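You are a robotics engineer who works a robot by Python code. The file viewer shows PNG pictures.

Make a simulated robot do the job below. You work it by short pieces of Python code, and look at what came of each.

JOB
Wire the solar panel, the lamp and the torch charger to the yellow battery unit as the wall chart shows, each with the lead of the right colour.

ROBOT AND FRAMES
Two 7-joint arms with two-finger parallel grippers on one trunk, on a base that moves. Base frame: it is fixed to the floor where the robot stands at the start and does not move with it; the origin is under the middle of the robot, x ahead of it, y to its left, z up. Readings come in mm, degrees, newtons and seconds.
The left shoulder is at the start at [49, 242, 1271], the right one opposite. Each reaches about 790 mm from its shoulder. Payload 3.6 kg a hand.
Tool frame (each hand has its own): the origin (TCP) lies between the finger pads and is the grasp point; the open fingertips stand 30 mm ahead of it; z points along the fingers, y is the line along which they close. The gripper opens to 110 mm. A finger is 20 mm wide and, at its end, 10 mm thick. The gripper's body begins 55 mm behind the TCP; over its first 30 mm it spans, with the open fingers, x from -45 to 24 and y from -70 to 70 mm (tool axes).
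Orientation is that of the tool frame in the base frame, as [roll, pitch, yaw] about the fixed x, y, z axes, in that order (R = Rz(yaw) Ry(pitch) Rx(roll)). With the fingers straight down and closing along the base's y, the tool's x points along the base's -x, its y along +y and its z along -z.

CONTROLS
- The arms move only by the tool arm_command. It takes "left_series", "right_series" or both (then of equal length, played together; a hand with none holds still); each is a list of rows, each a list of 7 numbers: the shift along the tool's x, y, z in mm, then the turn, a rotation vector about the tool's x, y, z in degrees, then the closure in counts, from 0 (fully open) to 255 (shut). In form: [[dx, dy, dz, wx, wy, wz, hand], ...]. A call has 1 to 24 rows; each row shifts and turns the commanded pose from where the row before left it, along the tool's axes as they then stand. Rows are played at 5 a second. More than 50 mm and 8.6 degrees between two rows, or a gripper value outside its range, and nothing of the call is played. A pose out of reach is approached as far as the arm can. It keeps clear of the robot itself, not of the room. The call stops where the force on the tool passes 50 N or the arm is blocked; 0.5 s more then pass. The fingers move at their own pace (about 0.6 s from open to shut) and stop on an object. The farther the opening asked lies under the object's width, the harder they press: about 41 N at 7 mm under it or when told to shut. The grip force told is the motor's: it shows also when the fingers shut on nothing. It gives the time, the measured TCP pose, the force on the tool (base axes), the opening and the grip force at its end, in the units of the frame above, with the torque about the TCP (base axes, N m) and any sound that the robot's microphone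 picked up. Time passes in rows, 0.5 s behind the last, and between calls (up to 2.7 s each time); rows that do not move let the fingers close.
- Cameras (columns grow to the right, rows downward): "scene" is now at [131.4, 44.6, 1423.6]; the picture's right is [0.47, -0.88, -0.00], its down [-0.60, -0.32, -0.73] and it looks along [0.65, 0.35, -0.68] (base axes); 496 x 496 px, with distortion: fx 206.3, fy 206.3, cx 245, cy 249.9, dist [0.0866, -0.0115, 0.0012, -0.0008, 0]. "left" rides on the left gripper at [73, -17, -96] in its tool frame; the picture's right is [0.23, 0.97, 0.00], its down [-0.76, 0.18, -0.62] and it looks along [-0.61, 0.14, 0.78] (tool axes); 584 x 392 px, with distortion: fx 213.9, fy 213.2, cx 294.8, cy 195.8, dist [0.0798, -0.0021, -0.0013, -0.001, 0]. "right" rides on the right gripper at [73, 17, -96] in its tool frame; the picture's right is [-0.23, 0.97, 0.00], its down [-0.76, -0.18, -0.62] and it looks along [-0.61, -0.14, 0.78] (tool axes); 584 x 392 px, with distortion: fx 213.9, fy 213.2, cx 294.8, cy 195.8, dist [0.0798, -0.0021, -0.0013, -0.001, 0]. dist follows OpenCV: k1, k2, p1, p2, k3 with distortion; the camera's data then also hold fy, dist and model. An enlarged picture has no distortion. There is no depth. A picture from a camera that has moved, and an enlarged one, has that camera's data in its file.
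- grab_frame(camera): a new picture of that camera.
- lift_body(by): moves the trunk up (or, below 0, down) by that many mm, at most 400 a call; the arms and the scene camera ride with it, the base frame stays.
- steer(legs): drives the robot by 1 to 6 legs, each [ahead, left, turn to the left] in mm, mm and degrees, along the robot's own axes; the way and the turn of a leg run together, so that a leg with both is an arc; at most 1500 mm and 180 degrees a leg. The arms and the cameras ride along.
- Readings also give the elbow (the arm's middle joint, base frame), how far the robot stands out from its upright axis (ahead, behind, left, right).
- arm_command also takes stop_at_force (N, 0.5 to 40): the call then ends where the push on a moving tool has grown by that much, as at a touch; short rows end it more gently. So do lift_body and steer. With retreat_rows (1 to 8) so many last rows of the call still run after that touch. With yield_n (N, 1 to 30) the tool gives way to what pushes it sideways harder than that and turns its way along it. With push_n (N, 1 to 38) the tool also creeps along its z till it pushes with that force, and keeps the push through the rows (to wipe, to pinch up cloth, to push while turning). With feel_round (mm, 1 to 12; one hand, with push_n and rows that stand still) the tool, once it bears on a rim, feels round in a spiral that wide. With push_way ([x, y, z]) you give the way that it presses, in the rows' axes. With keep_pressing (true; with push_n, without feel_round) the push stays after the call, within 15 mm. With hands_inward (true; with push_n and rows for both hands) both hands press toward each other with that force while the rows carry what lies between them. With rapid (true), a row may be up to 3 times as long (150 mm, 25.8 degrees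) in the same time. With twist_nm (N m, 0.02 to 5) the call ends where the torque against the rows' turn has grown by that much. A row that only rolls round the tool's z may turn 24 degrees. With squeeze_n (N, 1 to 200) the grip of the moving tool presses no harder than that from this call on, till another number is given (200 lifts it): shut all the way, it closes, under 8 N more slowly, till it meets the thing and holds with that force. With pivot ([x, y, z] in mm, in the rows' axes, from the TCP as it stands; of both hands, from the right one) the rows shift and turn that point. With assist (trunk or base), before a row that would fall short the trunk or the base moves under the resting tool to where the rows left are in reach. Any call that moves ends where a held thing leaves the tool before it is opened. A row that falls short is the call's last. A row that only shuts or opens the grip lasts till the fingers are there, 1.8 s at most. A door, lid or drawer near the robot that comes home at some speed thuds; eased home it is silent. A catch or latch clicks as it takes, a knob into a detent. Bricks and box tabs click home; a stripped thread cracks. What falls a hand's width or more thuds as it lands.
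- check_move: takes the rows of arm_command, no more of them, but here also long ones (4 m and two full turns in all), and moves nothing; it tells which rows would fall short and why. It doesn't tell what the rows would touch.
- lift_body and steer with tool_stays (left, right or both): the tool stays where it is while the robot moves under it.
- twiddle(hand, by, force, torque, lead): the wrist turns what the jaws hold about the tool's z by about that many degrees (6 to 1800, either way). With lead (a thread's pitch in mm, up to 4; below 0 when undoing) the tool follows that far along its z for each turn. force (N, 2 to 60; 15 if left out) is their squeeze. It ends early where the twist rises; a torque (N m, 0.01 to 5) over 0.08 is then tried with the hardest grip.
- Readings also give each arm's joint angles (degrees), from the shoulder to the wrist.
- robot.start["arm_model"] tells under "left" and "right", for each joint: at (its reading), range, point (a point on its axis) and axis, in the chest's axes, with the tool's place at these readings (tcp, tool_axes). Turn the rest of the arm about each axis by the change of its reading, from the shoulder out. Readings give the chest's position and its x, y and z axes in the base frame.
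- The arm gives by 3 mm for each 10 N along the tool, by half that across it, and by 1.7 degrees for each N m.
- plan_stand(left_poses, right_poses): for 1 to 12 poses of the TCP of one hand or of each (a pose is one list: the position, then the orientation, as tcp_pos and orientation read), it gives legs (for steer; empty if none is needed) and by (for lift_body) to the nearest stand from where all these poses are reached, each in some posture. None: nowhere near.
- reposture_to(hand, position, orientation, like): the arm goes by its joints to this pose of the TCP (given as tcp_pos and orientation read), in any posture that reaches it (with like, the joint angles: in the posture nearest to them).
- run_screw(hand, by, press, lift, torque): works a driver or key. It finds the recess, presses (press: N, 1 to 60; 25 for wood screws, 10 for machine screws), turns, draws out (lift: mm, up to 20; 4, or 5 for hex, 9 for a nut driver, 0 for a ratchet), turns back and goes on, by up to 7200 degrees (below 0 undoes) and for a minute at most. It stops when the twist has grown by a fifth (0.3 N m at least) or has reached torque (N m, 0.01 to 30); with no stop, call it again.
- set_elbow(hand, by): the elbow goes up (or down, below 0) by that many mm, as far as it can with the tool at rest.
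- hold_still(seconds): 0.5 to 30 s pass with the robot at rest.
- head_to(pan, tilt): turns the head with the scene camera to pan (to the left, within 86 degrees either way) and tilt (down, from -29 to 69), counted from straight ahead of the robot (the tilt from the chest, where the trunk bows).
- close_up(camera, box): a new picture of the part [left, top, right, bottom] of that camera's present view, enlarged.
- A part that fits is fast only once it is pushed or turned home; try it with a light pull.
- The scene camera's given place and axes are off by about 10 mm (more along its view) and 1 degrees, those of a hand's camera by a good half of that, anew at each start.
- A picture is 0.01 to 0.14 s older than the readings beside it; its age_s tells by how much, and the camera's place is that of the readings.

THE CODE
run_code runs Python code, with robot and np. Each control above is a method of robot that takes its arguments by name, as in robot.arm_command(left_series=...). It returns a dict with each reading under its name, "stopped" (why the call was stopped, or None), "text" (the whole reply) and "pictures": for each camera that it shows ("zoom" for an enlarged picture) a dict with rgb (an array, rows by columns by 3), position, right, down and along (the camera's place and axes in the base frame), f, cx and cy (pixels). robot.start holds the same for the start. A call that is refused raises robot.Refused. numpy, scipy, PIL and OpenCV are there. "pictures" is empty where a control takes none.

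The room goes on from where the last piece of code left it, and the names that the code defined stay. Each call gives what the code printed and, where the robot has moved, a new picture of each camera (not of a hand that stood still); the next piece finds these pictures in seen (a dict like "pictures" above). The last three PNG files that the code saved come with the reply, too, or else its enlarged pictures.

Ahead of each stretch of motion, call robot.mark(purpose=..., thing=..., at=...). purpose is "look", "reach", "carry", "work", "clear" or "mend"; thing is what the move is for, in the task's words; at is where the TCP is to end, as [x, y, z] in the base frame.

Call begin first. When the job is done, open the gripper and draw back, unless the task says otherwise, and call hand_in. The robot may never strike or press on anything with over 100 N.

Request:
begin()

```text
The code runs in /workdir/runs/start0.
time_s: 0.0
left_tcp_pos: [333.1, 353.5, 1209.9]
left_orientation: [-180.0, 0.0, -180.0]
left_ft_force: [-0.1, 0.4, 0.1]
left_ft_torque: [0.0, -0.03, -0.02]
left_grip_width: 110.2
left_grasp_force: 0.0
left_joint angles: [100.4, 77.7, -69.0, 124.8, 163.9, -143.9, 107.4]
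left_elbow: [140.6, 541.4, 1290.2]
right_tcp_pos: [493.9, -358.3, 1117.9]
right_orientation: [180.0, 0.1, -180.0]
right_ft_force: [-0.9, 0.1, 0.7]
right_ft_torque: [0.0, 0.01, -0.01]
right_grip_width: 109.9
right_grasp_force: 0.1
right_joint angles: [83.4, 56.7, -67.3, 91.7, 131.0, -129.8, 80.0]
right_elbow: [242.9, -488.8, 1244.0]
trunk travel left (down, up): [-386.0, 377.0]
robot x, y, heading: [4.0, -2.8, -0.0]
stands out: [544.0, 270.0, 610.0, 560.0]
chest position: [29.5, 1.0, 1273.3]
chest axes: [[0.9967, 0.0, -0.0818], [0.0, 1.0, 0.0], [0.0818, 0.0, 0.9967]]
head pan, tilt: [28.2, 42.7]
at 0 s; pictures: scene, right, left
```

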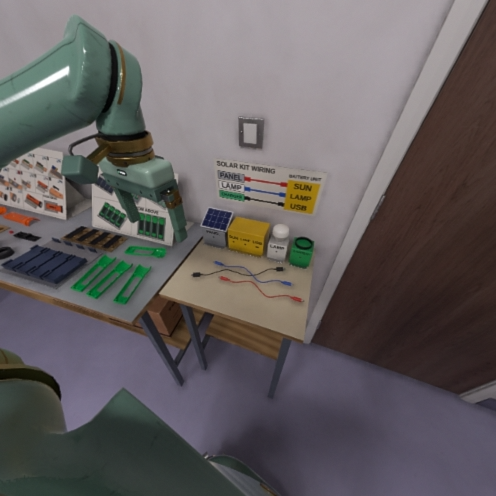

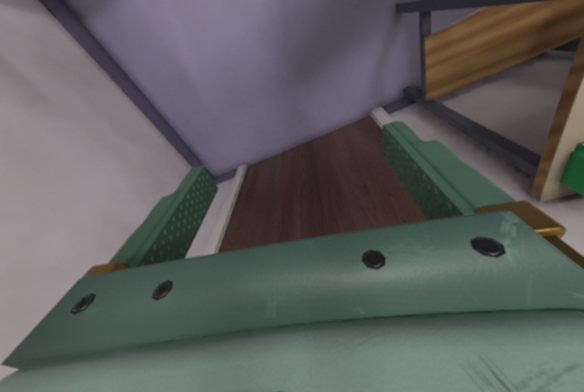

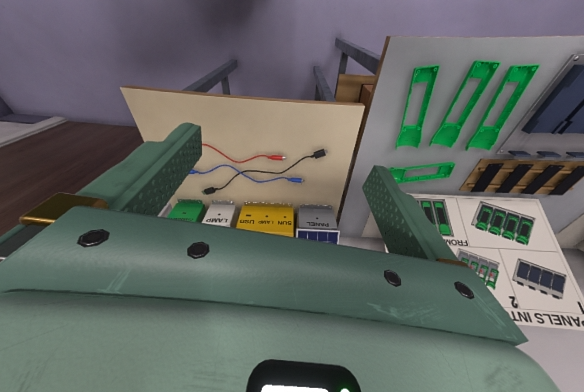

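```python
print(robot.start.keys())
print(robot.start['arm_model'])
for k,p in robot.start['pictures'].items():
    print(k,{a:b for a,b in p.items() if a!='rgb'})
a=robot.close_up(camera='scene',box=[205,150,335,225])
b=robot.close_up(camera='scene',box=[190,195,325,280])
c=robot.close_up(camera='scene',box=[180,240,315,320])
for r in (a,b,c):
    print({k:v for k,v in r['pictures']['zoom'].items() if k!='rgb'}, r['pictures']['zoom']['rgb'].shape)
```

```text
dict_keys(['stopped', 'text', 'time_s', 'left_tcp_pos', 'left_orientation', 'left_ft_force', 'left_ft_torque', 'left_grip_width', 'left_grasp_force', 'left_joint angles', 'left_elbow', 'right_tcp_pos', 'right_orientation', 'right_ft_force', 'right_ft_torque', 'right_grip_width', 'right_grasp_force', 'right_joint angles', 'right_elbow', 'trunk travel left (down, up)', 'robot x, y, heading', 'stands out', 'chest position', 'chest axes', 'head pan, tilt', 'pictures', 'arm_model'])
{'left': {'at': [100.36, 77.67, -68.95, 124.77, 163.86, -143.88, 107.44], 'range': [[-66.0, 170.0], [-23.0, 147.0], [-147.0, 147.0], [2.0, 144.0], [-164.0, 164.0], [-164.0, 164.0], [-172.0, 172.0]], 'point': [[19.4, 173.7, 0.2], [19.4, 241.7, 0.2], [39.1, 333.1, 3.8], [109.2, 540.7, 27.3], [180.1, 494.3, 74.0], [290.5, 353.2, 153.0], [295.0, 353.2, 98.2]], 'axis': [[0.0, -1.0, 0.0], [-0.1802, 0.0, 0.9836], [-0.21, -0.9769, -0.0385], [0.5133, -0.0767, -0.8548], [-0.5638, 0.7208, -0.4032], [-0.8647, 0.2585, 0.4307], [-0.082, 0.0002, 0.9966]], 'slides': [False, False, False, False, False, False, False], 'tcp': [306.1, 353.2, -36.4], 'tool_axes': [[-0.9966, -0.0014, -0.082], [-0.0014, 1.0, -0.0003], [0.082, -0.0002, -0.9966]]}, 'right': {'at': [83.38, 56.7, -67.3, 91.66, 130.95, -129.84, 79.97], 'range': [[-66.0, 170.0], [-23.0, 147.0], [-147.0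, 147.0], [2.0, 144.0], [-164.0, 164.0], [-164.0, 164.0], [-172.0, 172.0]], 'point': [[19.4, -173.7, 0.2], [19.4, -241.7, 0.2], [70.5, -320.0, -5.7], [213.2, -487.7, -10.8], [303.0, -462.8, 14.9], [458.5, -358.9, 73.0], [463.1, -358.9, 18.2]], 'axis': [[0.0, -1.0, 0.0], [-0.1148, 0.0, -0.9934], [0.5453, -0.8358, -0.063], [-0.2146, -0.2119, 0.9535], [0.7942, 0.5304, 0.2966], [0.8908, -0.1513, -0.4284], [0.0822, 0.0002, -0.9966]], 'slides': [False, False, False, False, False, False, False], 'tcp': [474.2, -358.9, -116.4], 'tool_axes': [[-0.9966, 0.0007, -0.0822], [0.0007, 1.0, 0.0003], [0.0822, 0.0002, -0.9966]]}}
scene {'position': array([ 131.4,   44.6, 1423.6]), 'right': array([ 4.733e-01, -8.809e-01, -2.000e-04]), 'down': array([-0.5977, -0.321 , -0.7346]), 'along': array([ 0.6471,  0.3478, -0.6785]), 'f': 206.3, 'cx': 245.0, 'cy': 249.9, 'fy': 206.3, 'dist': array([ 0.0866, -0.0115,  0.0012, -0.0008,  0.    ]), 'model': 'radial', 'age_s': 0.038}
right {'position': array([ 420.7, -341.3, 1213.2]), 'right': array([2.296e-01, 9.733e-01, 8.000e-04]), 'down': array([ 0.7615, -0.1802,  0.6227]), 'along': array([ 0.6062, -0.1424, -0.7825]), 'f': 213.9, 'cx': 294.8, 'cy': 195.8, 'fy': 213.2, 'dist': array([ 0.0798, -0.0021, -0.0013, -0.001 ,  0.    ]), 'model': 'radial', 'age_s': 0.041}
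left {'position': array([ 258.5,  336.3, 1305.7]), 'right': array([-2.286e-01,  9.735e-01,  2.000e-04]), 'down': array([0.7613, 0.1786, 0.6233]), 'along': array([ 0.6068,  0.1427, -0.7819]), 'f': 213.9, 'cx': 294.8, 'cy': 195.8, 'fy': 213.2, 'dist': array([ 0.0798, -0.0021, -0.0013, -0.001 ,  0.    ]), 'model': 'radial', 'age_s': 0.04}
{'position': array([ 131.4,   44.6, 1423.6]), 'right': array([ 4.733e-01, -8.809e-01, -2.000e-04]), 'down': array([-0.5977, -0.321 , -0.7346]), 'along': array([ 0.6471,  0.3478, -0.6785]), 'f': 796.4, 'cx': 153.5, 'cy': 484.7, 'age_s': 0.038} (496, 496, 3)
{'position': array([ 131.4,   44.6, 1423.6]), 'right': array([ 4.733e-01, -8.809e-01, -2.000e-04]), 'down': array([-0.5977, -0.321 , -0.7346]), 'along': array([ 0.6471,  0.3478, -0.6785]), 'f': 765.0, 'cx': 202.6, 'cy': 293.4, 'age_s': 0.038} (496, 496, 3)
{'position': array([ 131.4,   44.6, 1423.6]), 'right': array([ 4.733e-01, -8.809e-01, -2.000e-04]), 'down': array([-0.5977, -0.321 , -0.7346]), 'along': array([ 0.6471,  0.3478, -0.6785]), 'f': 765.0, 'cx': 238.7, 'cy': 137.6, 'age_s': 0.038} (496, 496, 3)
at 0 s; pictures: 002_zoom.png, 003_zoom.png, 004_zoom.png
```

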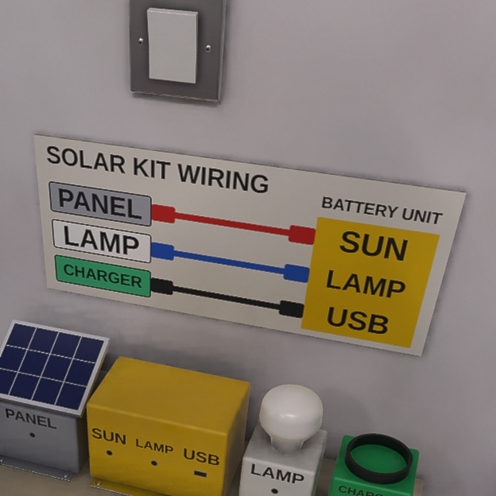

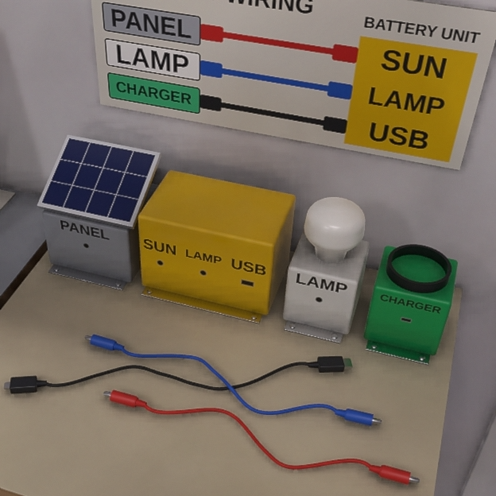

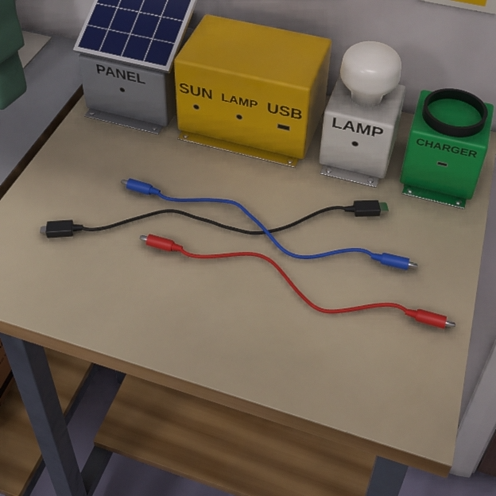

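```python
import cv2
from PIL import Image
from scipy.spatial.transform import Rotation as Rot
def ray(p,u,v):
    if 'dist' in p and p['dist'] is not None:
        K=np.array([[p['f'],0,p['cx']],[0,p.get('fy',p['f']),p['cy']],[0,0,1]])
        x,y=cv2.undistortPoints(np.array([[[u,v]]],float),K,np.array(p['dist'],float))[0,0]
    else:
        x,y=(u-p['cx'])/p['f'],(v-p['cy'])/p['f']
    d=np.array(p['right'])*x+np.array(p['down'])*y+np.array(p['along'])
    return np.array(p['position'],float),d/np.linalg.norm(d)
def onz(p,u,v,z):
    o,d=ray(p,u,v); return o+d*(z-o[2])/d[2]
def onplane(p,u,v,pt,n):
    o,d=ray(p,u,v); return o+d*((np.array(pt)-o)@n)/(d@n)
def tri(*obs):
    A=np.zeros((3,3));b=np.zeros(3);rs=[]
    for p,u,v in obs:
        o,d=ray(p,u,v);M=np.eye(3)-np.outer(d,d);A+=M;b+=M@o;rs.append((o,M))
    X=np.linalg.solve(A,b)
    return X,[round(float(np.linalg.norm(M@(X-o))),2) for o,M in rs]
def proj(p,X):
    d=np.array(X,float)-np.array(p['position']);x=d@p['right'];y=d@p['down'];z=d@p['along']
    if 'dist' in p and p['dist'] is not None:
        K=np.array([[p['f'],0,p['cx']],[0,p.get('fy',p['f']),p['cy']],[0,0,1]])
        return cv2.projectPoints(np.array([[x,y,z]]),np.zeros(3),np.zeros(3),K,np.array(p['dist'],float))[0].ravel()
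    return np.array([p['cx']+p['f']*x/z,p['cy']+p['f']*y/z])
def zoom(cam,box):
    return robot.close_up(camera=cam,box=[int(b) for b in box])['pictures']['zoom']
np.set_printoptions(precision=2,suppress=True,linewidth=150)
zs2=b['pictures']['zoom'];zs3=c['pictures']['zoom']
zl1=zoom('left',[150,130,350,250])
zl2=zoom('left',[235,140,345,235])
zl3=zoom('left',[160,135,260,230])
print(zl1['rgb'].shape)
```

```text
(391, 584, 3)
at 0 s; pictures: 005_zoom.png, 006_zoom.png, 007_zoom.png
```

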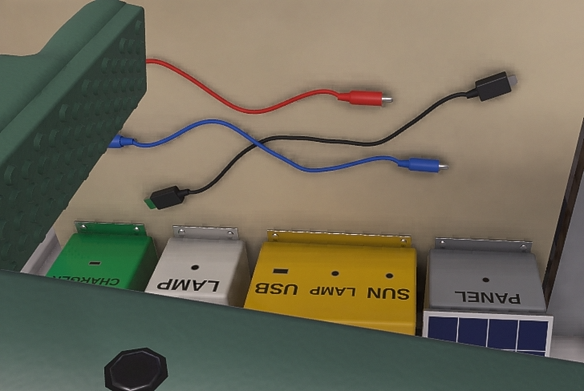

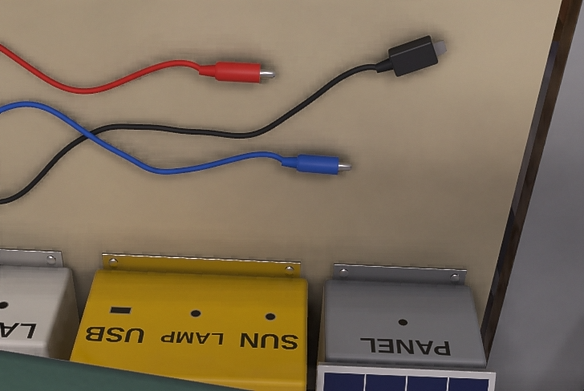

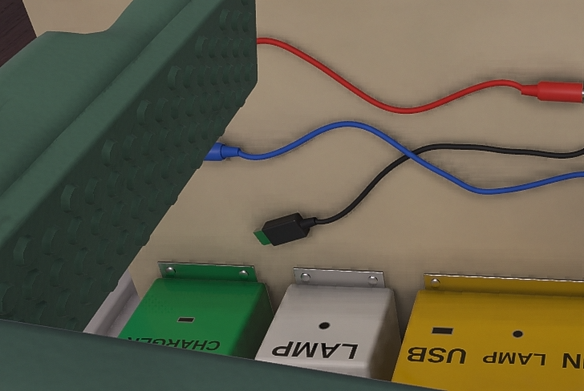

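```python
pts={'panel':((122.5,89.5),(486.5,280)),'sun':((196,107),(389,275.5)),'blamp':((239,117),(335,273)),'usb':((283.5,128),(280.5,271)),
'lamp':((355,143.5),(194,267)),'chg':((442,163.5),(94.5,263)),
'redL':((157,243),(367,98.5)),'blueL':((140,187),(425,165)),'blkL':((60,228),(493,86)),'blkR':((367,208),(167,197))}
P0={}
for k,(s,l) in pts.items():
    X,e=tri((zs3,*s),(zl1,*l));P0[k]=X;print(k,X,e)
z1=zoom('left',[303,138,339,168]);z2=zoom('left',[193,176,229,204]);z3=zoom('scene',[185,262,213,290]);z4=zoom('scene',[266,255,294,283])
z5=zoom('scene',[241,234,269,262]);z6=zoom('scene',[285,243,313,271])
def mosaic(ims,name,cols=2,h=400):
    ims=[cv2.resize(np.array(i),(int(i.shape[1]*h/i.shape[0]),h),interpolation=cv2.INTER_CUBIC) for i in ims]
    w=max(i.shape[1] for i in ims);rows=(len(ims)+cols-1)//cols
    M=np.zeros((rows*h,cols*w,3),np.uint8)
    for n,i in enumerate(ims): M[n//cols*h:n//cols*h+h,n%cols*w:n%cols*w+i.shape[1]]=i
    Image.fromarray(M).save(name)
mosaic([z['rgb'] for z in (z1,z2,z3,z4,z5,z6)],'m.png')
```

```text
panel [697.07 509.77 835.85] [2.86, 2.86]
sun [704.28 409.75 844.12] [1.82, 1.82]
blamp [711.36 356.57 845.57] [1.52, 1.52]
usb [719.61 303.65 845.71] [0.65, 0.65]
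lamp [728.55 221.46 850.72] [0.73, 0.73]
chg [743.19 128.2  851.68] [0.1, 0.1]
redL [528.33 353.32 818.14] [2.03, 2.03]
blueL [593.82 419.68 805.03] [3.31, 3.31]
blkL [496.33 454.32 815.77] [4.63, 4.63]
blkR [680.78 184.44 811.26] [1.26, 1.26]
at 0 s; pictures: m.png
```

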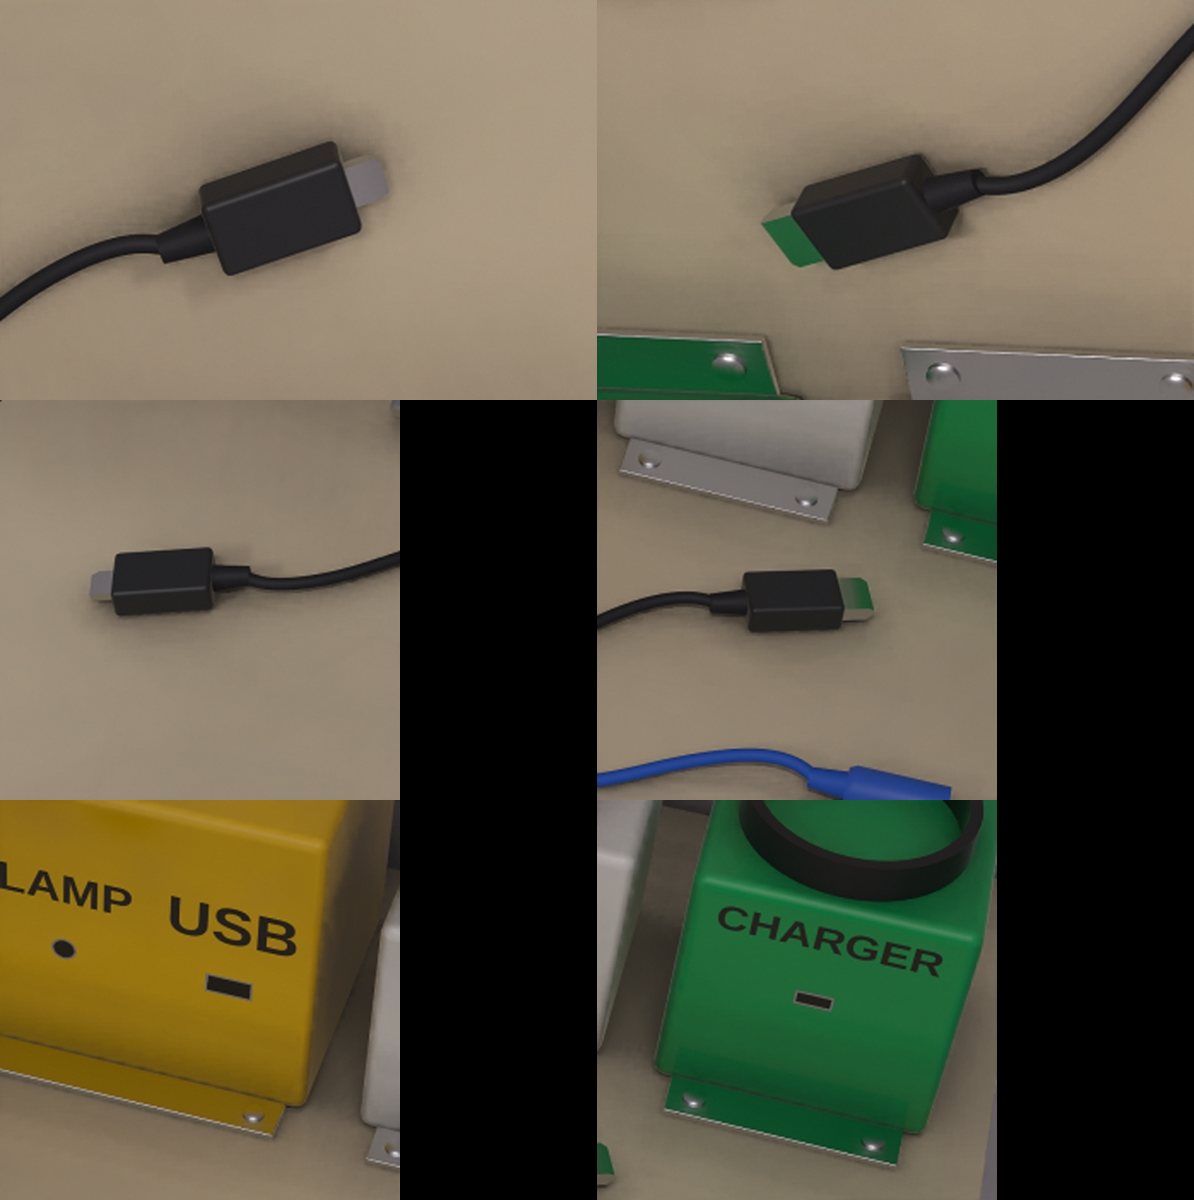

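```python
S0=robot.start['pictures']['scene'];L0=robot.start['pictures']['left'];R0=robot.start['pictures']['right']
zA=zoom('scene',[140,230,330,420]);zB=zoom('left',[110,30,400,230]);zC=zoom('scene',[50,110,200,260])
print(tri((S0,158.5,295),(L0,365,103)),tri((S0,304,340),(L0,120.5,87)))
for k,(u,v) in {'redR':(431,319),'blueR':(396,262),'redL':(157,243),'blueL':(140,187),'blkL':(60,228),'blkR':(367,208)}.items(): print(k,onz(zs3,u,v,810))
```

```text
(array([360.88, 510.25, 819.52]), [5.45, 5.45]) (array([450.89,  23.1 , 814.45]), [2.26, 2.26])
redR [580.65  80.76 810.  ]
blueR [629.07 132.62 810.  ]
redL [536.07 357.54 810.  ]
blueL [594.14 417.14 810.  ]
blkL [504.97 458.05 810.  ]
blkR [683.6  184.83 810.  ]
at 0 s; pictures: 014_zoom.png, 015_zoom.png, 016_zoom.png
```

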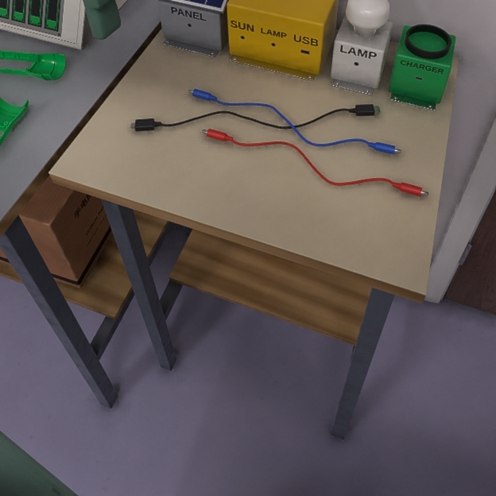

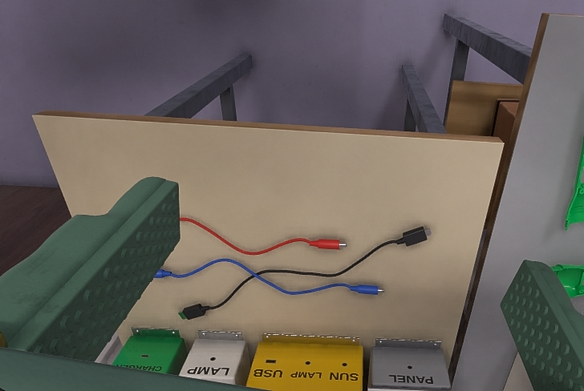

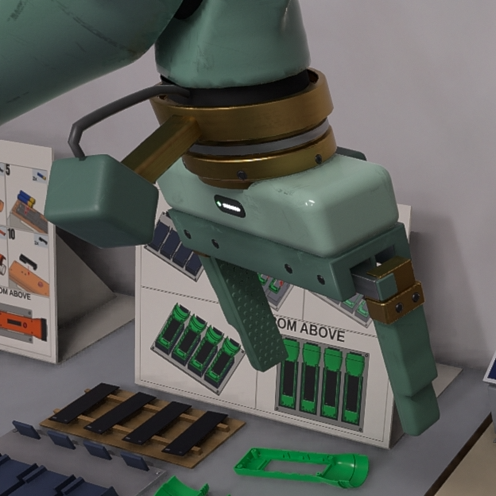

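```python
from scipy import ndimage as ndi
def frame(cam): return robot.grab_frame(camera=cam)['pictures'][cam]
def zat(cam,F,X,mag=6):
    u,v=proj(F,X);H,W=F['rgb'].shape[:2];w=W/mag/2;h=H/mag/2
    u=np.clip(u,w,W-w);v=np.clip(v,h,H-h)
    return zoom(cam,[round(u-w),round(v-h),round(u+w),round(v+h)])
def darkblob(z,uv,r=30,thr=None):
    im=z['rgb'].astype(float).max(2);u,v=[int(round(a)) for a in uv]
    u0,v0=max(u-r,0),max(v-r,0);sub=ndi.gaussian_filter(im[v0:v+r,u0:u+r],0.8)
    t=thr or (np.median(sub)+sub.min())/2
    lab,n=ndi.label(sub<t);best=None
    for i in range(1,n+1):
        yy,xx=np.nonzero(ndi.binary_fill_holes(lab==i))
        if len(yy)<12: continue
        cpt=np.array([xx.mean()+u0,yy.mean()+v0]);d=np.linalg.norm(cpt-uv)
        if best is None or d<best[0]: best=(d,cpt,len(yy))
    return best
SK=['panel','sun','blamp','usb','lamp','chg']
obs0={};ims=[]
for cam,F in(('scene',S0),('left',L0)):
    for k in SK:
        z=zat(cam,F,P0[k]);bb=darkblob(z,proj(z,P0[k]));obs0[cam,k]=(z,*bb[1]);print(cam,k,bb)
        im=z['rgb'].copy();cv2.circle(im,tuple(int(a) for a in bb[1]),14,(255,0,255),1);ims.append(im)
mosaic(ims[:6],'m1.png',3,496);mosaic(ims[6:],'m2.png',3,391)
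for k in SK: print(k,tri(obs0['scene',k],obs0['left',k]))
```

```text
scene panel (np.float64(3.5340827458131865), array([245.43, 243.86]), 37)
scene sun (np.float64(3.034340656338119), array([246.89, 245.06]), 47)
scene blamp (np.float64(2.6701902127631474), array([248., 246.]), 49)
scene usb (np.float64(2.6904079201321522), array([248.78, 245.06]), 116)
scene lamp (np.float64(1.025893562419872), array([248.79, 248.04]), 56)
scene chg (np.float64(0.23350953691350118), array([251.8, 248.3]), 54)
left panel (np.float64(5.602937577959354), array([293.25, 191.5 ]), 84)
left sun (np.float64(3.2004307622195474), array([292.72, 192.2 ]), 111)
left blamp (np.float64(2.1930571666759553), array([290.96, 193.58]), 115)
left usb (np.float64(1.094500650287179), array([287.41, 194.73]), 254)
left lamp (np.float64(1.8657574250437874), array([287.07, 193.59]), 114)
left chg (np.float64(0.46273535480505906), array([285.93, 194.23]), 107)
panel (array([693.13, 507.25, 839.93]), [2.61, 2.61])
sun (array([704.46, 409.97, 844.42]), [1.84, 1.84])
blamp (array([711.18, 356.58, 846.36]), [1.44, 1.44])
usb (array([718.59, 303.67, 847.63]), [1.11, 1.11])
lamp (array([729.68, 221.98, 849.84]), [0.52, 0.52])
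chg (array([743.62, 128.23, 851.19]), [0.09, 0.09])
at 0 s; pictures: m1.png, m2.png
```

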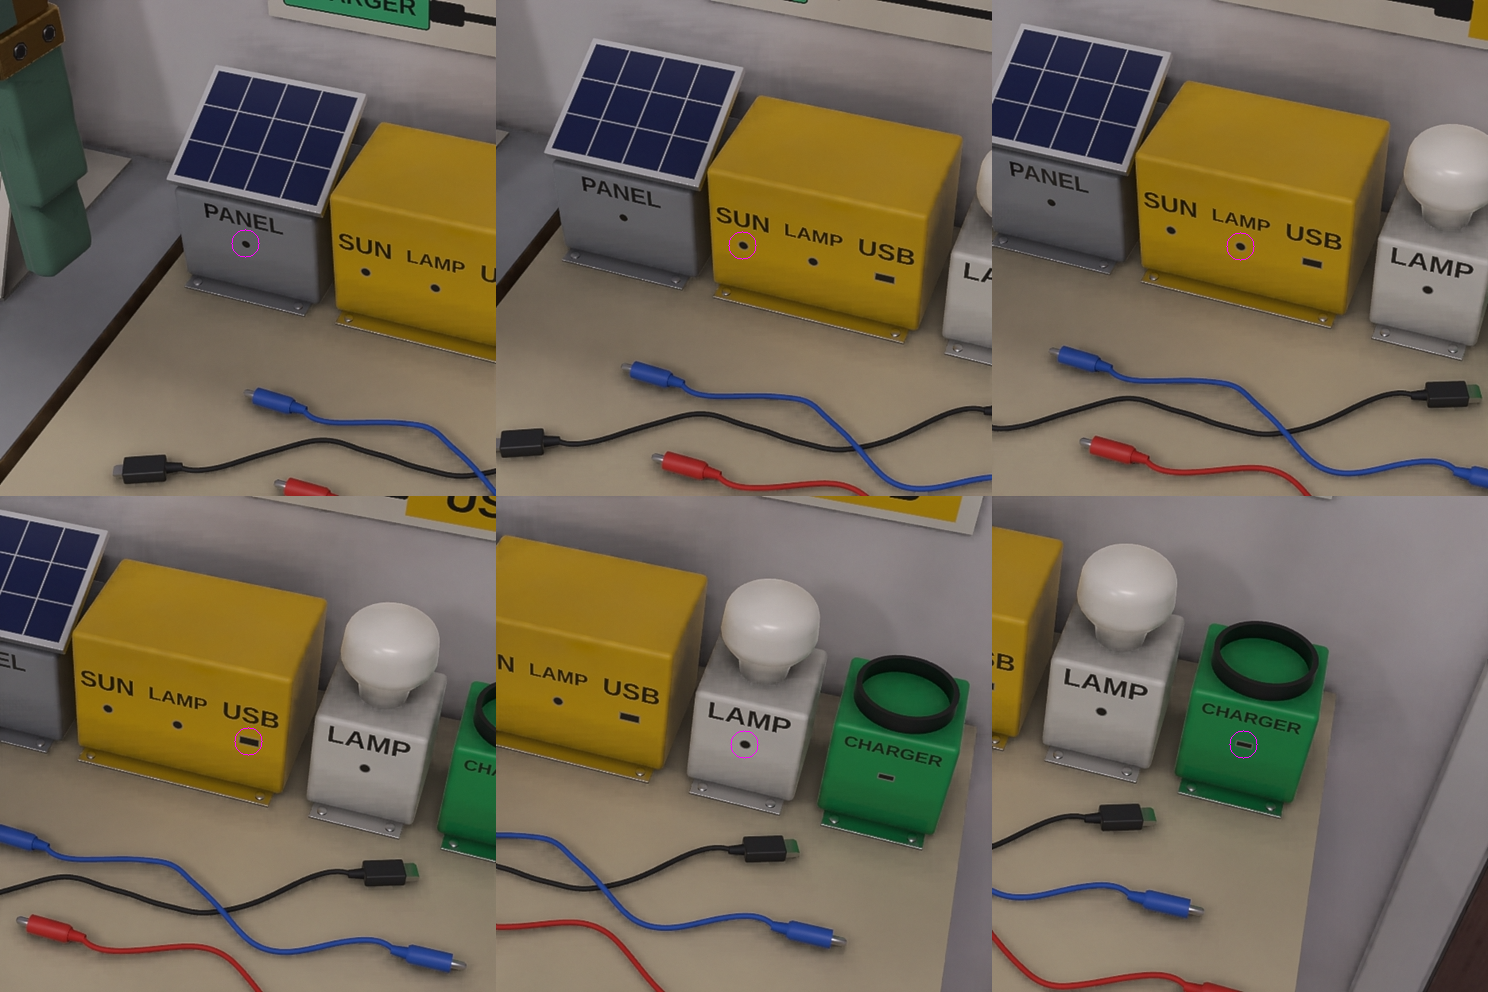

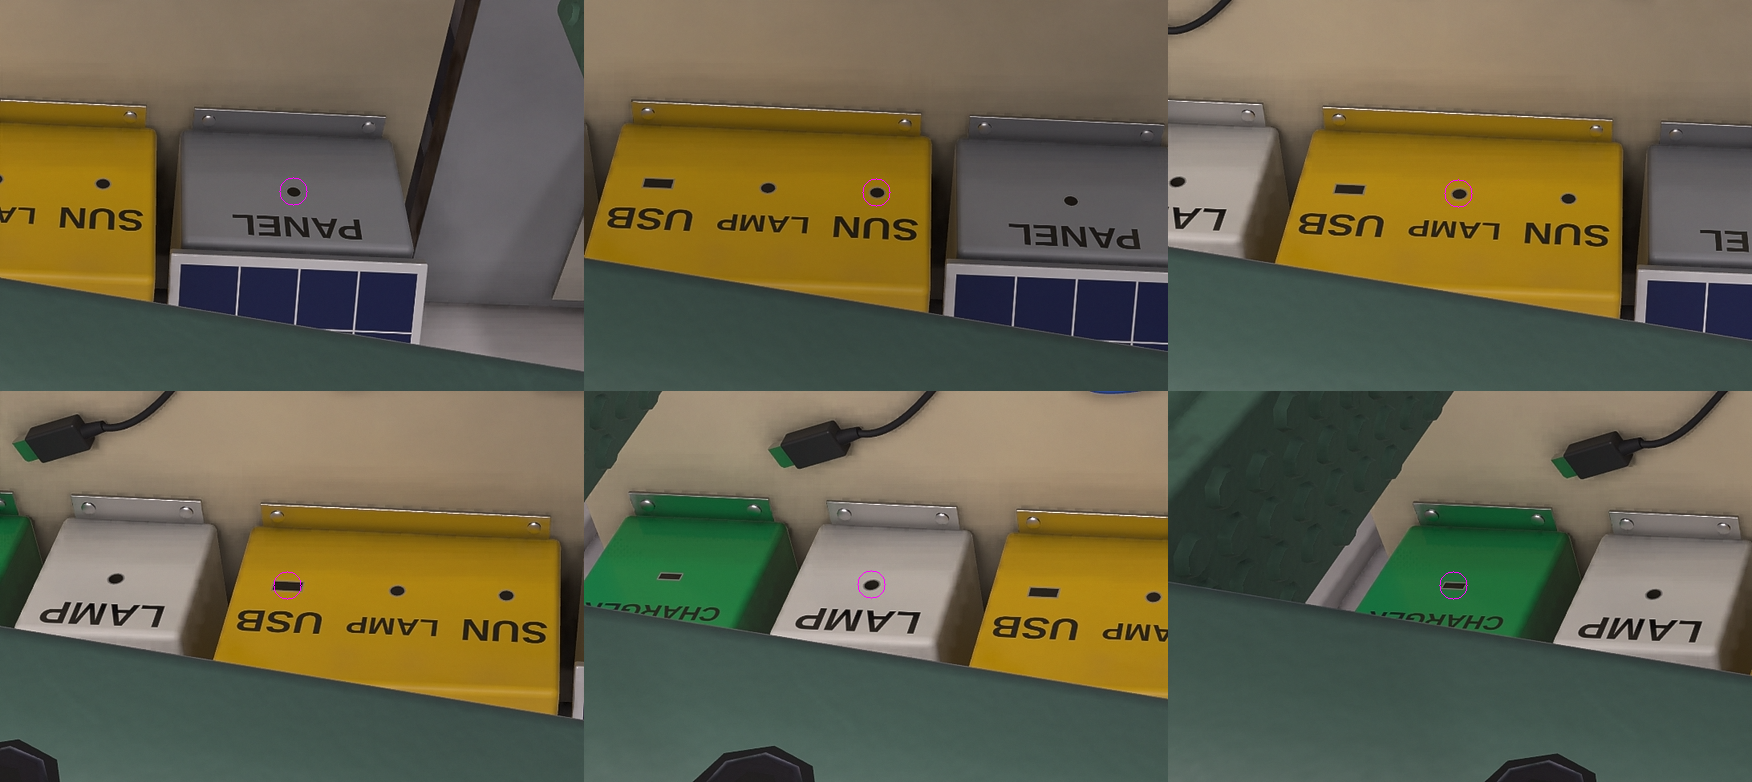

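```python
from scipy.optimize import least_squares
def camR(p):
    M=np.array([p['right'],p['down'],p['along']],float).T
    U,_,Vt=np.linalg.svd(M);return U@Vt
def corr(p,c):
    q=dict(p);R=camR(p);q['position']=np.array(p['position'])+R@c[:3]
    R2=R@Rot.from_rotvec(np.radians(c[3:6])).as_matrix();q['right'],q['down'],q['along']=R2.T;return q
O={k:[('scene',)+obs0['scene',k],('left',)+obs0['left',k]] for k in SK}
for k in('redL','blueL','blkL','blkR'): O[k]=[('scene',zs3,*pts[k][0]),('left',zl1,*pts[k][1])]
O['cL']=[('scene',zA,48.5,173),('left',zB,499.5,142)];O['cR']=[('scene',zA,426,295),('left',zB,32,115)]
O['fL']=[('scene',zA,169,371),('left',zB,409,64)];O['fR']=[('scene',zA,339,438),('left',zB,248,55)]
keys=list(O)
def res(x):
    C={'scene':x[:6],'left':x[6:12]};X=dict(zip(keys,x[12:].reshape(-1,3)));r=[]
    for k in keys:
        s=0.5 if k in SK else (4 if k[0]=='f' else 1.5)
        for cam,p,u,v in O[k]: r+=list((proj(corr(p,C[cam]),X[k])-[u,v])/s)
    r+=list(x[:6]/[6,6,10,.6,.6,.6])+list(x[6:12]/[3,3,5,.35,.35,.35])
    r+=[(X[k][2]-X['sun'][2])/.3 for k in SK]+[(X['cL'][2]-X['cR'][2])/1,X['fL'][2]/5,X['fR'][2]/5]+[(X[k][2]-X['cL'][2]-6)/1.5 for k in('redL','blueL','blkL','blkR')]
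    return np.array(r)
x0=np.r_[np.zeros(12),np.concatenate([tri(*[o[1:] for o in O[k]])[0] for k in keys])]
s=least_squares(res,x0);print(s.cost,s.x[:12]);X1=dict(zip(keys,s.x[12:].reshape(-1,3)))
for k in keys: print(k,X1[k])
CS=s.x[:6];CL=s.x[6:12]
d=X1['panel']-X1['chg'];yawN=np.degrees(np.arctan2(d[1],d[0]))-90;print('yaw',yawN);d=X1['cL']-X1['cR'];print(np.degrees(np.arctan2(d[1],d[0]))-90)
zt=X1['cL'][2];q=corr(zs3,CS)
PL={}
for k,(a,b) in {'redR':((414,316),(455,324)),'blueR':((380,258),(418,266)),'redL':((175,247),(140,238)),'blueL':((155,191),(123,183)),'blkL':((75,228),(41,231)),'blkR':((353,208),(387,208))}.items():
    A=onz(q,*a,zt+6);B=onz(q,*b,zt+6);PL[k]=(A+(B-A)*.4,np.degrees(np.arctan2(*(B-A)[1::-1])));print(k,A,B,np.linalg.norm(B-A),PL[k][1])
def plen(l): 
    P=np.array([onz(q,*a,zt+2) for a in l]);return np.linalg.norm(np.diff(P,axis=0),axis=1).sum()
print(plen([(182,248),(195,256),(220,256),(250,253),(272,260),(290,285),(315,309),(335,312),(365,307),(395,305),(408,313)]),
plen([(160,193),(172,199),(200,200),(230,201),(245,210),(268,234),(292,255),(310,257),(345,251),(365,251),(375,256)]),
plen([(82,228),(100,229),(130,221),(165,211),(190,214),(225,226),(255,232),(280,227),(310,214),(335,207),(347,209)]))
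n=np.array([np.cos(np.radians(yawN)),np.sin(np.radians(yawN)),0])
z=corr(obs0['scene','lamp'][0],CS)
print('lamp top edge',onplane(z,250,688-496,X1['lamp'],n),'bulb',onplane(z,274,618-496,X1['lamp']+35*n,n),'chg top',onplane(z,400,728-496,X1['lamp'],n),'batt top',onplane(z,150,648-496,X1['lamp'],n))
z=corr(obs0['scene','panel'][0],CS);print('panel front',onplane(z,245,196,X1['lamp'],n),onplane(z,290,80,X1['lamp']+75*n,n))
print('neighbour table corner',onz(corr(S0,CS),131,322,zt), 'leg',onz(corr(zA,CS),111,409,0))
```

```text
4.207983950198485 [-2.59  1.87 -0.82  0.22 -0.45 -0.63 -0.53  0.63  0.15  0.03 -0.19  0.1 ]
panel [661.57 492.77 871.37]
sun [676.9  403.02 871.36]
blamp [685.41 352.9  871.37]
usb [694.03 302.76 871.33]
lamp [707.26 224.73 871.37]
chg [722.6  134.5  871.37]
redL [517.78 351.58 833.44]
blueL [572.81 412.32 832.75]
blkL [484.85 448.88 833.12]
blkR [661.72 188.38 832.99]
cL [361.36 506.74 827.17]
cR [444.83  28.54 827.13]
fL [410.78 483.88  -0.1 ]
fR [484.22  75.12  -0.06]
yaw 9.666605234205193
9.901738896063563
redR [559.52 100.85 833.17] [569.38  65.65 833.17] 36.55581055173927 -74.36176168827473
blueR [607.19 152.29 833.17] [615.87 116.67 833.17] 36.660478344249114 -76.30321312381615
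redL [521.6  334.08 833.17] [514.32 370.76 833.17] 37.39316643908214 101.2243251179913
blueL [575.46 393.5  833.17] [568.62 429.96 833.17] 37.095942126203546 100.62531918783223
blkL [493.22 435.5  833.17] [473.43 462.88 833.17] 33.790641124649 125.8539302260238
blkR [655.18 200.74 833.17] [672.37 169.91 833.17] 35.28841890637351 -60.862512528436504
252.00792817136153 256.9273088212151 289.18936077323923
lamp top edge [706.54 228.94 918.25] bulb [741.73 230.79 949.38] chg top [722.42 135.72 912.86] batt top [695.4  294.32 932.74]
panel front [662.34 488.42 914.47] [736.92 497.22 963.19]
neighbour table corner [249.25 504.   827.17] leg [285.45 547.8    0.  ]
at 0 s; pictures: none, as the robot has not moved
```

```python
def Rtool(psi,tau,roll=0):
    p,t=np.radians([psi,tau]);f=np.array([np.cos(p),np.sin(p),0]);l=np.array([-np.sin(p),np.cos(p),0]);u=np.array([0,0,1.])
    R=np.array([-f*np.cos(t)-u*np.sin(t),l,f*np.sin(t)-u*np.cos(t)]).T
    return Rot.from_rotvec(f*np.radians(roll)).as_matrix()@R
def eul(R): return Rot.from_matrix(R).as_euler('xyz',degrees=True)
def Reul(e): return Rot.from_euler('xyz',e,degrees=True).as_matrix()
def drawbox(im,p,T,R,lo,hi,col):
    import itertools
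    c=[np.array(a) for a in itertools.product(*zip(lo,hi))]
    for i in range(8):
        for j in range(i):
            if (c[i]!=c[j]).sum()==1:
                a=proj(p,T+R@c[i]);b=proj(p,T+R@c[j]);cv2.line(im,tuple(int(v*2) for v in a),tuple(int(v*2) for v in b),col,1,cv2.LINE_AA)
im=cv2.resize(zC['rgb'],None,fx=2,fy=2,interpolation=cv2.INTER_CUBIC);T=np.array([331.5,353.3,1209.7]);R=Rtool(0,0);q=corr(zC,CS)
drawbox(im,q,T,R,[-45,-70,-85],[24,70,-55],(255,0,0));drawbox(im,q,T,R,[-10,-65,-30],[10,-55,30],(255,255,0));drawbox(im,q,T,R,[-10,55,-30],[10,65,30],(255,255,0));drawbox(im,q,T,R,[-16,-55,-55],[16,55,-35],(0,0,255))
Image.fromarray(im).save('g.png')
poses=[]
for k,(X,psi) in PL.items():
    R=Rtool(psi,25);poses.append(list(X-R[:,2]*23)+list(eul(R)))
for k in SK:
    R=Rtool(yawN,25);poses.append(list(X1[k]-15*n-R[:,2]*23)+list(eul(R)))
poses=[[float(a) for a in p] for p in poses]
print(robot.plan_stand(left_poses=poses)['text'])
```

```text
legs: []
by: -300.0
at 0 s; pictures: scene, g.png
```

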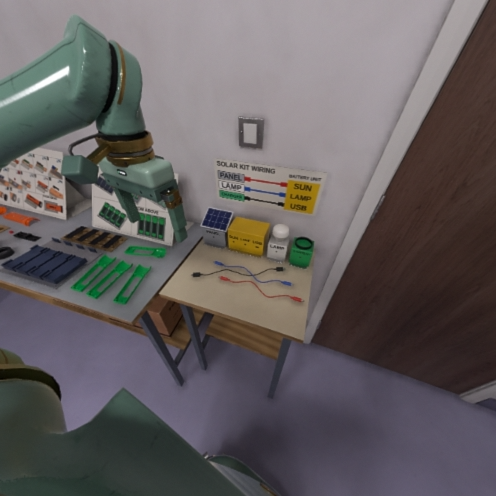

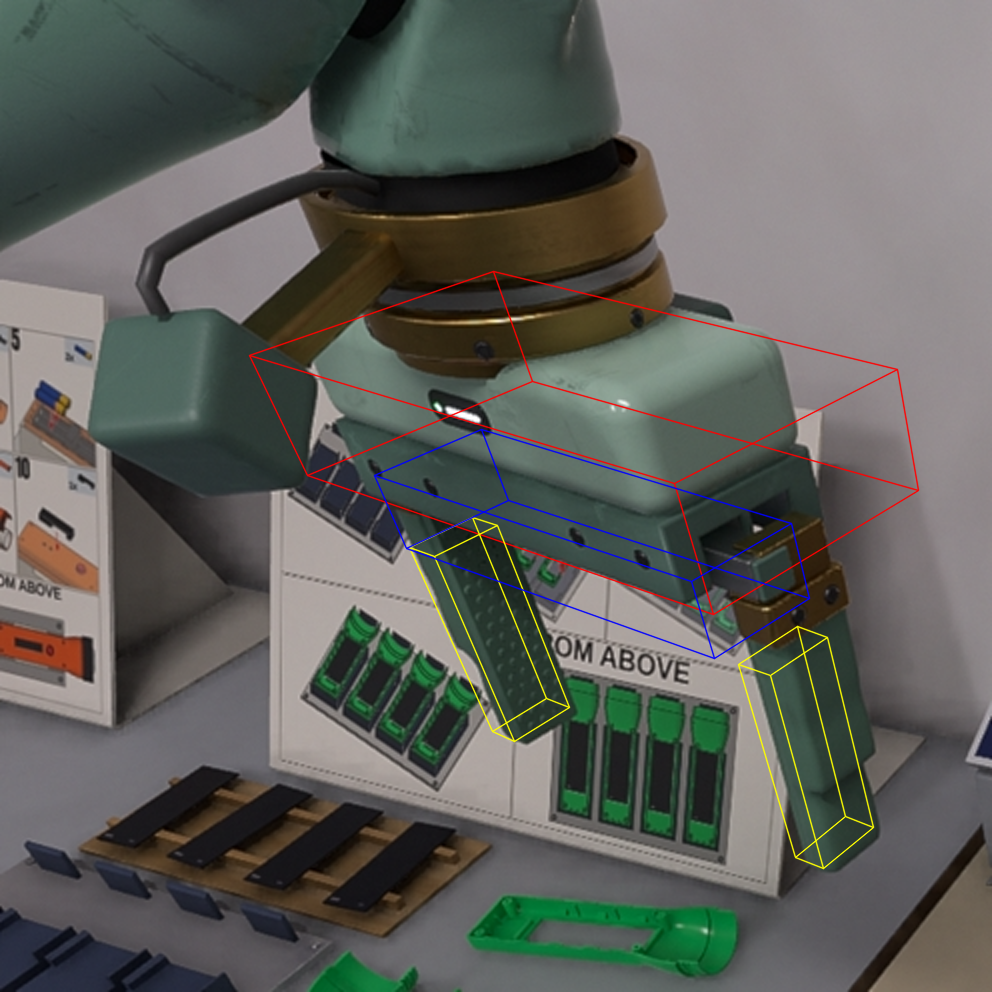

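```python
AM=robot.start['arm_model']['left'];q0=np.array(AM['at']);QL=np.array(AM['range']);PT=np.array(AM['point']);AX=np.array(AM['axis']);AX/=np.linalg.norm(AX,axis=1)[:,None]
print(np.array(AM['tool_axes']))
def fk(q):
    R=np.eye(3);t=np.zeros(3);el=None
    for i in range(7):
        if i==3: el=R@PT[3]+t
        Ri=cv2.Rodrigues(AX[i]*np.radians(q[i]-q0[i]))[0];t=R@(PT[i]-Ri@PT[i])+t;R=R@Ri
    return R@np.array(AM['tcp'])+t,R@np.array(AM['tool_axes']).T,el
Cp0=np.array(robot.start['chest position']);CR0=np.array(robot.start['chest axes']).T
def ik(T,R,Cp,CR,qi,w=0.02):
    Tc=CR.T@(T-Cp);Rc=CR.T@R;mid=QL.mean(1);half=(QL[:,1]-QL[:,0])/2
    def f(q):
        t,r,_=fk(q);return np.r_[t-Tc,np.degrees(cv2.Rodrigues(Rc.T@r)[0].ravel())*4,((q-mid)/half)**4*1.0,(q-qi)*w*.1]
    s=least_squares(f,np.clip(qi,QL[:,0]+.5,QL[:,1]-.5),bounds=(QL[:,0],QL[:,1]),max_nfev=60)
    return s.x,np.linalg.norm(s.fun[:6]),CR@fk(s.x)[2]+Cp
names=list(PL)+SK
for dx,dy,h in[(100,0,0),(150,0,0),(150,-60,0),(150,0,15)]:
    Rz=Rot.from_euler('z',h,degrees=True).as_matrix();Cp=Rz@Cp0+[dx,dy,0];CR=Rz@CR0;print(dx,dy,h)
    for k,p in zip(names,poses):
        q,e,el=ik(np.array(p[:3]),Reul(p[3:]),Cp,CR,np.array([80,50,-60,80,120,-110,70.]));print('  ',k,q.round(),round(e,1),el.round())
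```

```text
[[-1.   -0.   -0.08]
 [-0.    1.   -0.  ]
 [ 0.08 -0.   -1.  ]]
100 0 0
   redR [ 48.  32. -69.  90.  82. -71.  -5.] 0.0 [ 348.  385. 1077.]
   blueR [ 48.  31. -59.  78.  90. -76. -22.] 0.0 [ 351.  382. 1076.]
   redL [  19.   -4.    8.   92.   17. -133.  135.] 0.0 [253. 222. 977.]
   blueL [  31.   24.  -19.   76.   53. -130.  155.] 0.0 [ 303.  360. 1025.]
   blkL [  96.   44. -147.   78.  119.  -68.  172.] 30.3 [ 386.  447. 1252.]
   blkR [ 53.  33. -64.  68.  91. -67. -17.] 0.0 [ 366.  388. 1099.]
   panel [ 41.  57. -46.  74.  74. -65.  40.] 0.0 [ 277.  492. 1131.]
   sun [ 46.  51. -54.  81.  67. -71.  57.] 0.0 [ 303.  471. 1122.]
   blamp [ 53.  48. -65.  83.  66. -72.  67.] 0.0 [ 328.  457. 1130.]
   usb [ 56.  43. -69.  83.  65. -76.  74.] 0.0 [ 349.  434. 1125.]
   lamp [ 59.  32. -72.  79.  63. -80.  82.] 0.0 [ 382.  385. 1118.]
   chg [ 64.  18. -77.  68.  63. -82.  88.] 0.0 [ 414.  313. 1120.]
150 0 0
   redR [ 44.  37. -70. 101.  76. -71.   3.] 0.0 [ 375.  408. 1072.]
   blueR [ 45.  38. -64.  91.  87. -72. -14.] 0.0 [ 378.  415. 1081.]
   redL [   9.    2.    1.  103.   33. -144.  148.] 0.0 [254. 255. 964.]
   blueL [  21.   28.  -17.   89.   60. -138.  163.] 0.0 [ 307.  380. 1012.]
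   blkL [  97.   52. -147.   87.  114.  -67.  172.] 47.5 [ 406.  478. 1256.]
   blkR [ 51.  41. -69.  84.  87. -64.  -8.] 0.0 [ 389.  426. 1104.]
   panel [ 37.  67. -53.  87.  73. -58.  48.] 0.0 [ 290.  522. 1163.]
   sun [ 48.  62. -66.  94.  66. -66.  67.] 0.0 [ 325.  504. 1155.]
   blamp [ 51.  56. -70.  96.  64. -71.  76.] 0.0 [ 349.  487. 1145.]
   usb [ 52.  49. -70.  96.  62. -78.  82.] 0.0 [ 371.  462. 1129.]
   lamp [ 55.  38. -72.  93.  61. -86.  91.] 0.0 [ 406.  414. 1111.]
   chg [ 61.  24. -79.  84.  62. -89.  99.] 0.0 [ 448.  345. 1112.]
150 -60 0
   redR [ 42.  45. -68. 103.  81. -68.  -6.] 0.0 [ 353.  386. 1090.]
   blueR [ 43.  45. -60.  91.  92. -71. -23.] 0.0 [ 357.  385. 1092.]
   redL [   9.   14.    2.  102.   43. -142.  149.] 0.1 [252. 258. 972.]
   blueL [  32.   49.  -42.   85.   73. -117.  163.] 0.0 [ 320.  405. 1087.]
   blkL [  98.   57. -147.   86.  107.  -68.  172.] 24.8 [ 381.  437. 1257.]
   blkR [ 49.  46. -66.  81.  93. -63. -18.] 0.0 [ 371.  391. 1113.]
   panel [ 34.  67. -46.  77.  81. -56.  32.] 0.0 [ 285.  462. 1160.]
   sun [ 39.  63. -53.  88.  70. -63.  53.] 0.0 [ 305.  451. 1150.]
   blamp [ 47.  61. -63.  91.  67. -66.  63.] 0.0 [ 327.  442. 1150.]
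   usb [ 51.  56. -68.  93.  65. -70.  73.] 0.0 [ 350.  425. 1144.]
   lamp [ 53.  46. -69.  93.  62. -80.  83.] 0.0 [ 384.  386. 1122.]
   chg [ 58.  33. -75.  88.  62. -86.  92.] 0.0 [ 427.  328. 1113.]
150 0 15
   redR [ 50.  18. -74.  86.  81. -76.  -8.] 0.0 [ 332.  372. 1063.]
   blueR [ 52.  17. -68.  73.  90. -78. -24.] 0.0 [ 343.  370. 1074.]
   redL [  22.    2.  -19.   88.   37. -141.  153.] 0.0 [251. 278. 983.]
   blueL [  34.    6.  -18.   71.   34. -127.  142.] 0.0 [ 300.  315. 1015.]
   blkL [  25.    5.   -3.   83.   39. -145.  164.] 0.0 [258. 308. 991.]
   blkR [ 57.  17. -70.  63.  90. -70. -20.] 0.0 [ 358.  375. 1093.]
   panel [ 49.  40. -49.  70.  69. -72.  36.] 0.0 [ 271.  474. 1104.]
   sun [ 58.  37. -69.  77.  68. -71.  56.] 0.0 [ 301.  466. 1122.]
   blamp [ 59.  33. -72.  79.  65. -74.  64.] 0.0 [ 321.  447. 1119.]
   usb [ 62.  27. -77.  78.  64. -76.  71.] 0.0 [ 343.  425. 1120.]
   lamp [ 66.  17. -85.  74.  65. -77.  81.] 0.0 [ 380.  379. 1129.]
   chg [ 72.   2. -95.  63.  69. -74.  88.] 0.0 [ 417.  306. 1149.]
at 0 s; pictures: none, as the robot has not moved
```

```python
tl={'redR':15,'blueR':25,'redL':10,'blueL':10,'blkL':10,'blkR':15,'panel':10,'sun':15,'blamp':10,'usb':15,'lamp':25,'chg':10}
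def posefor(k):
    if k in PL:
        R=Rtool(PL[k][1],tl[k]);return PL[k][0]-R[:,2]*23,R
    R=Rtool(yawN,tl[k]);return X1[k]-15*n-R[:,2]*23,R
QLs=QL.copy();QL[6]=[-400,400]
for dx,dy,h in[(130,0,0),(150,0,10),(150,60,10),(170,0,20),(130,120,10)]:
    Rz=Rot.from_euler('z',h,degrees=True).as_matrix();Cp=Rz@Cp0+[dx,dy,0];CR=Rz@CR0;print(dx,dy,h)
    for k in names:
        q,e,el=ik(*posefor(k),Cp,CR,np.array([70,50,-60,80,100,-100,70.]));print('  ',k,q.round(),round(e,1),el.round())
QL=QLs
```

```text
130 0 0
   redR [ 50.  30. -73.  95.  80. -84.   9.] 0.0 [ 387.  377. 1080.]
   blueR [ 50.  37. -68.  86.  90. -69. -17.] 0.0 [ 375.  408. 1092.]
   redL [ 52.  58. -77. 102.  86. -96. 178.] 0.0 [ 323.  491. 1146.]
   blueL [ 53.  56. -73.  86.  88. -93. 161.] 0.0 [ 334.  485. 1147.]
   blkL [ 49.  70. -76.  98.  90. -87. 184.] 0.0 [ 277.  526. 1180.]
   blkR [ 55.  33. -69.  75.  88. -78.  -3.] 0.0 [ 399.  391. 1105.]
   panel [ 51.  56. -55.  68.  90. -81.  40.] 0.0 [ 329.  489. 1150.]
   sun [ 53.  54. -63.  81.  81. -78.  58.] 0.0 [ 341.  479. 1145.]
   blamp [ 57.  47. -65.  78.  85. -87.  64.] 0.0 [ 371.  451. 1139.]
   usb [ 57.  43. -68.  83.  78. -85.  73.] 0.0 [ 381.  437. 1132.]
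   lamp [ 59.  36. -75.  87.  63. -83.  88.] 0.0 [ 400.  405. 1120.]
   chg [ 70.  18. -84.  64.  86. -87.  84.] 0.0 [ 459.  310. 1148.]
150 0 10
   redR [ 54.  20. -79.  89.  81. -84.   6.] 0.0 [ 373.  366. 1079.]
   blueR [ 55.  26. -74.  80.  91. -71. -20.] 0.0 [ 364.  395. 1090.]
   redL [  54.   46.  -77.   97.   86. -103.  176.] 0.0 [ 303.  480. 1122.]
   blueL [ 57.  43. -73.  80.  87. -98. 159.] 0.0 [ 321.  471. 1126.]
   blkL [ 53.  58. -75.  94.  90. -95. 184.] 0.0 [ 258.  518. 1150.]
   blkR [ 62.  21. -79.  67.  91. -75.  -6.] 0.0 [ 394.  378. 1115.]
   panel [ 59.  43. -60.  61.  88. -84.  38.] 0.0 [ 327.  474. 1139.]
   sun [ 59.  41. -67.  75.  80. -81.  55.] 0.0 [ 334.  465. 1133.]
   blamp [ 64.  34. -73.  71.  86. -86.  61.] 0.0 [ 366.  438. 1139.]
   usb [ 65.  31. -77.  76.  79. -83.  70.] 0.0 [ 376.  425. 1137.]
   lamp [ 68.  25. -88.  81.  66. -77.  87.] 0.0 [ 398.  396. 1140.]
   chg [ 72.   4. -86.  53.  87. -85.  77.] 0.0 [ 442.  288. 1151.]
150 60 10
   redR [ 57.  11. -84.  84.  81. -83.  11.] 0.0 [ 395.  381. 1084.]
   blueR [ 56.  18. -77.  77.  87. -70. -14.] 0.0 [ 382.  419. 1086.]
   redL [  57.   39.  -83.   99.   87. -106.  186.] 0.0 [ 332.  515. 1116.]
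   blueL [  57.   38.  -75.   84.   87. -103.  169.] 0.0 [ 337.  511. 1116.]
   blkL [  53.   53.  -77.   99.   90. -100.  195.] 0.0 [ 276.  564. 1137.]
   blkR [ 64.  14. -82.  65.  89. -75.  -0.] 0.0 [ 410.  402. 1115.]
   panel [ 58.  42. -63.  71.  86. -87.  50.] 0.0 [ 329.  529. 1133.]
   sun [ 61.  37. -72.  79.  79. -83.  66.] 0.0 [ 350.  510. 1132.]
   blamp [ 67.  29. -79.  73.  86. -86.  70.] 0.0 [ 385.  478. 1143.]
   usb [ 65.  25. -80.  76.  78. -86.  78.] 0.0 [ 394.  456. 1132.]
   lamp [ 70.  17. -92.  78.  66. -79.  94.] 0.0 [ 420.  416. 1142.]
   chg [ 70.  -7. -83.  44.  83. -87.  78.] 0.0 [ 443.  291. 1147.]
170 0 20
   redR [ 56.  10. -83.  83.  83. -85.   1.] 0.0 [ 357.  352. 1081.]
   blueR [ 57.  14. -78.  72.  93. -73. -25.] 0.0 [ 350.  376. 1088.]
   redL [  56.   34.  -78.   92.   85. -107.  173.] 0.0 [ 285.  461. 1105.]
   blueL [  60.   30.  -75.   73.   85. -101.  155.] 0.0 [ 311.  450. 1116.]
   blkL [  56.   45.  -76.   88.   90. -101.  181.] 0.0 [ 243.  500. 1128.]
   blkR [ 65.   9. -84.  58.  93. -75. -12.] 0.0 [ 384.  355. 1120.]
   panel [ 65.  29. -66.  51.  87. -84.  33.] 0.0 [ 329.  451. 1141.]
   sun [ 66.  28. -76.  67.  82. -78.  51.] 0.0 [ 331.  449. 1140.]
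   blamp [ 70.  21. -81.  62.  88. -83.  56.] 0.0 [ 363.  418. 1148.]
   usb [ 70.  19. -86.  68.  82. -79.  65.] 0.0 [ 370.  408. 1148.]
   lamp [ 71.  13. -94.  73.  68. -73.  82.] 0.0 [ 386.  380. 1146.]
   chg [ 70. -11. -84.  40.  83. -85.  69.] 0.0 [ 421.  255. 1150.]
130 120 10
   redR [ 63.  -1. -92.  70.  85. -76.  10.] 0.0 [ 403.  380. 1109.]
   blueR [ 59.   7. -81.  66.  88. -68. -13.] 0.0 [ 388.  422. 1094.]
   redL [  62.   29.  -88.   93.   90. -106.  192.] 0.0 [ 352.  532. 1116.]
   blueL [  59.   29.  -77.   79.   87. -106.  175.] 0.0 [ 348.  532. 1109.]
   blkL [  55.   44.  -78.   98.   91. -106.  204.] 0.0 [ 291.  593. 1119.]
   blkR [ 64.   2. -81.  51.  88. -74.  -2.] 0.0 [ 407.  397. 1118.]
   panel [ 63.  36. -72.  70.  86. -86.  58.] 0.0 [ 339.  566. 1139.]
   sun [ 66.  29. -80.  75.  79. -82.  73.] 0.0 [ 365.  536. 1140.]
   blamp [ 70.  20. -85.  66.  87. -85.  74.] 0.0 [ 396.  493. 1150.]
   usb [ 70.  15. -87.  67.  80. -83.  81.] 0.0 [ 405.  467. 1146.]
   lamp [ 69.   5. -90.  66.  66. -80.  93.] 0.0 [ 415.  414. 1137.]
   chg [ 73. -23. -90.  19.  89. -77.  68.] 13.1 [ 414.  265. 1170.]
at 0 s; pictures: none, as the robot has not moved
```

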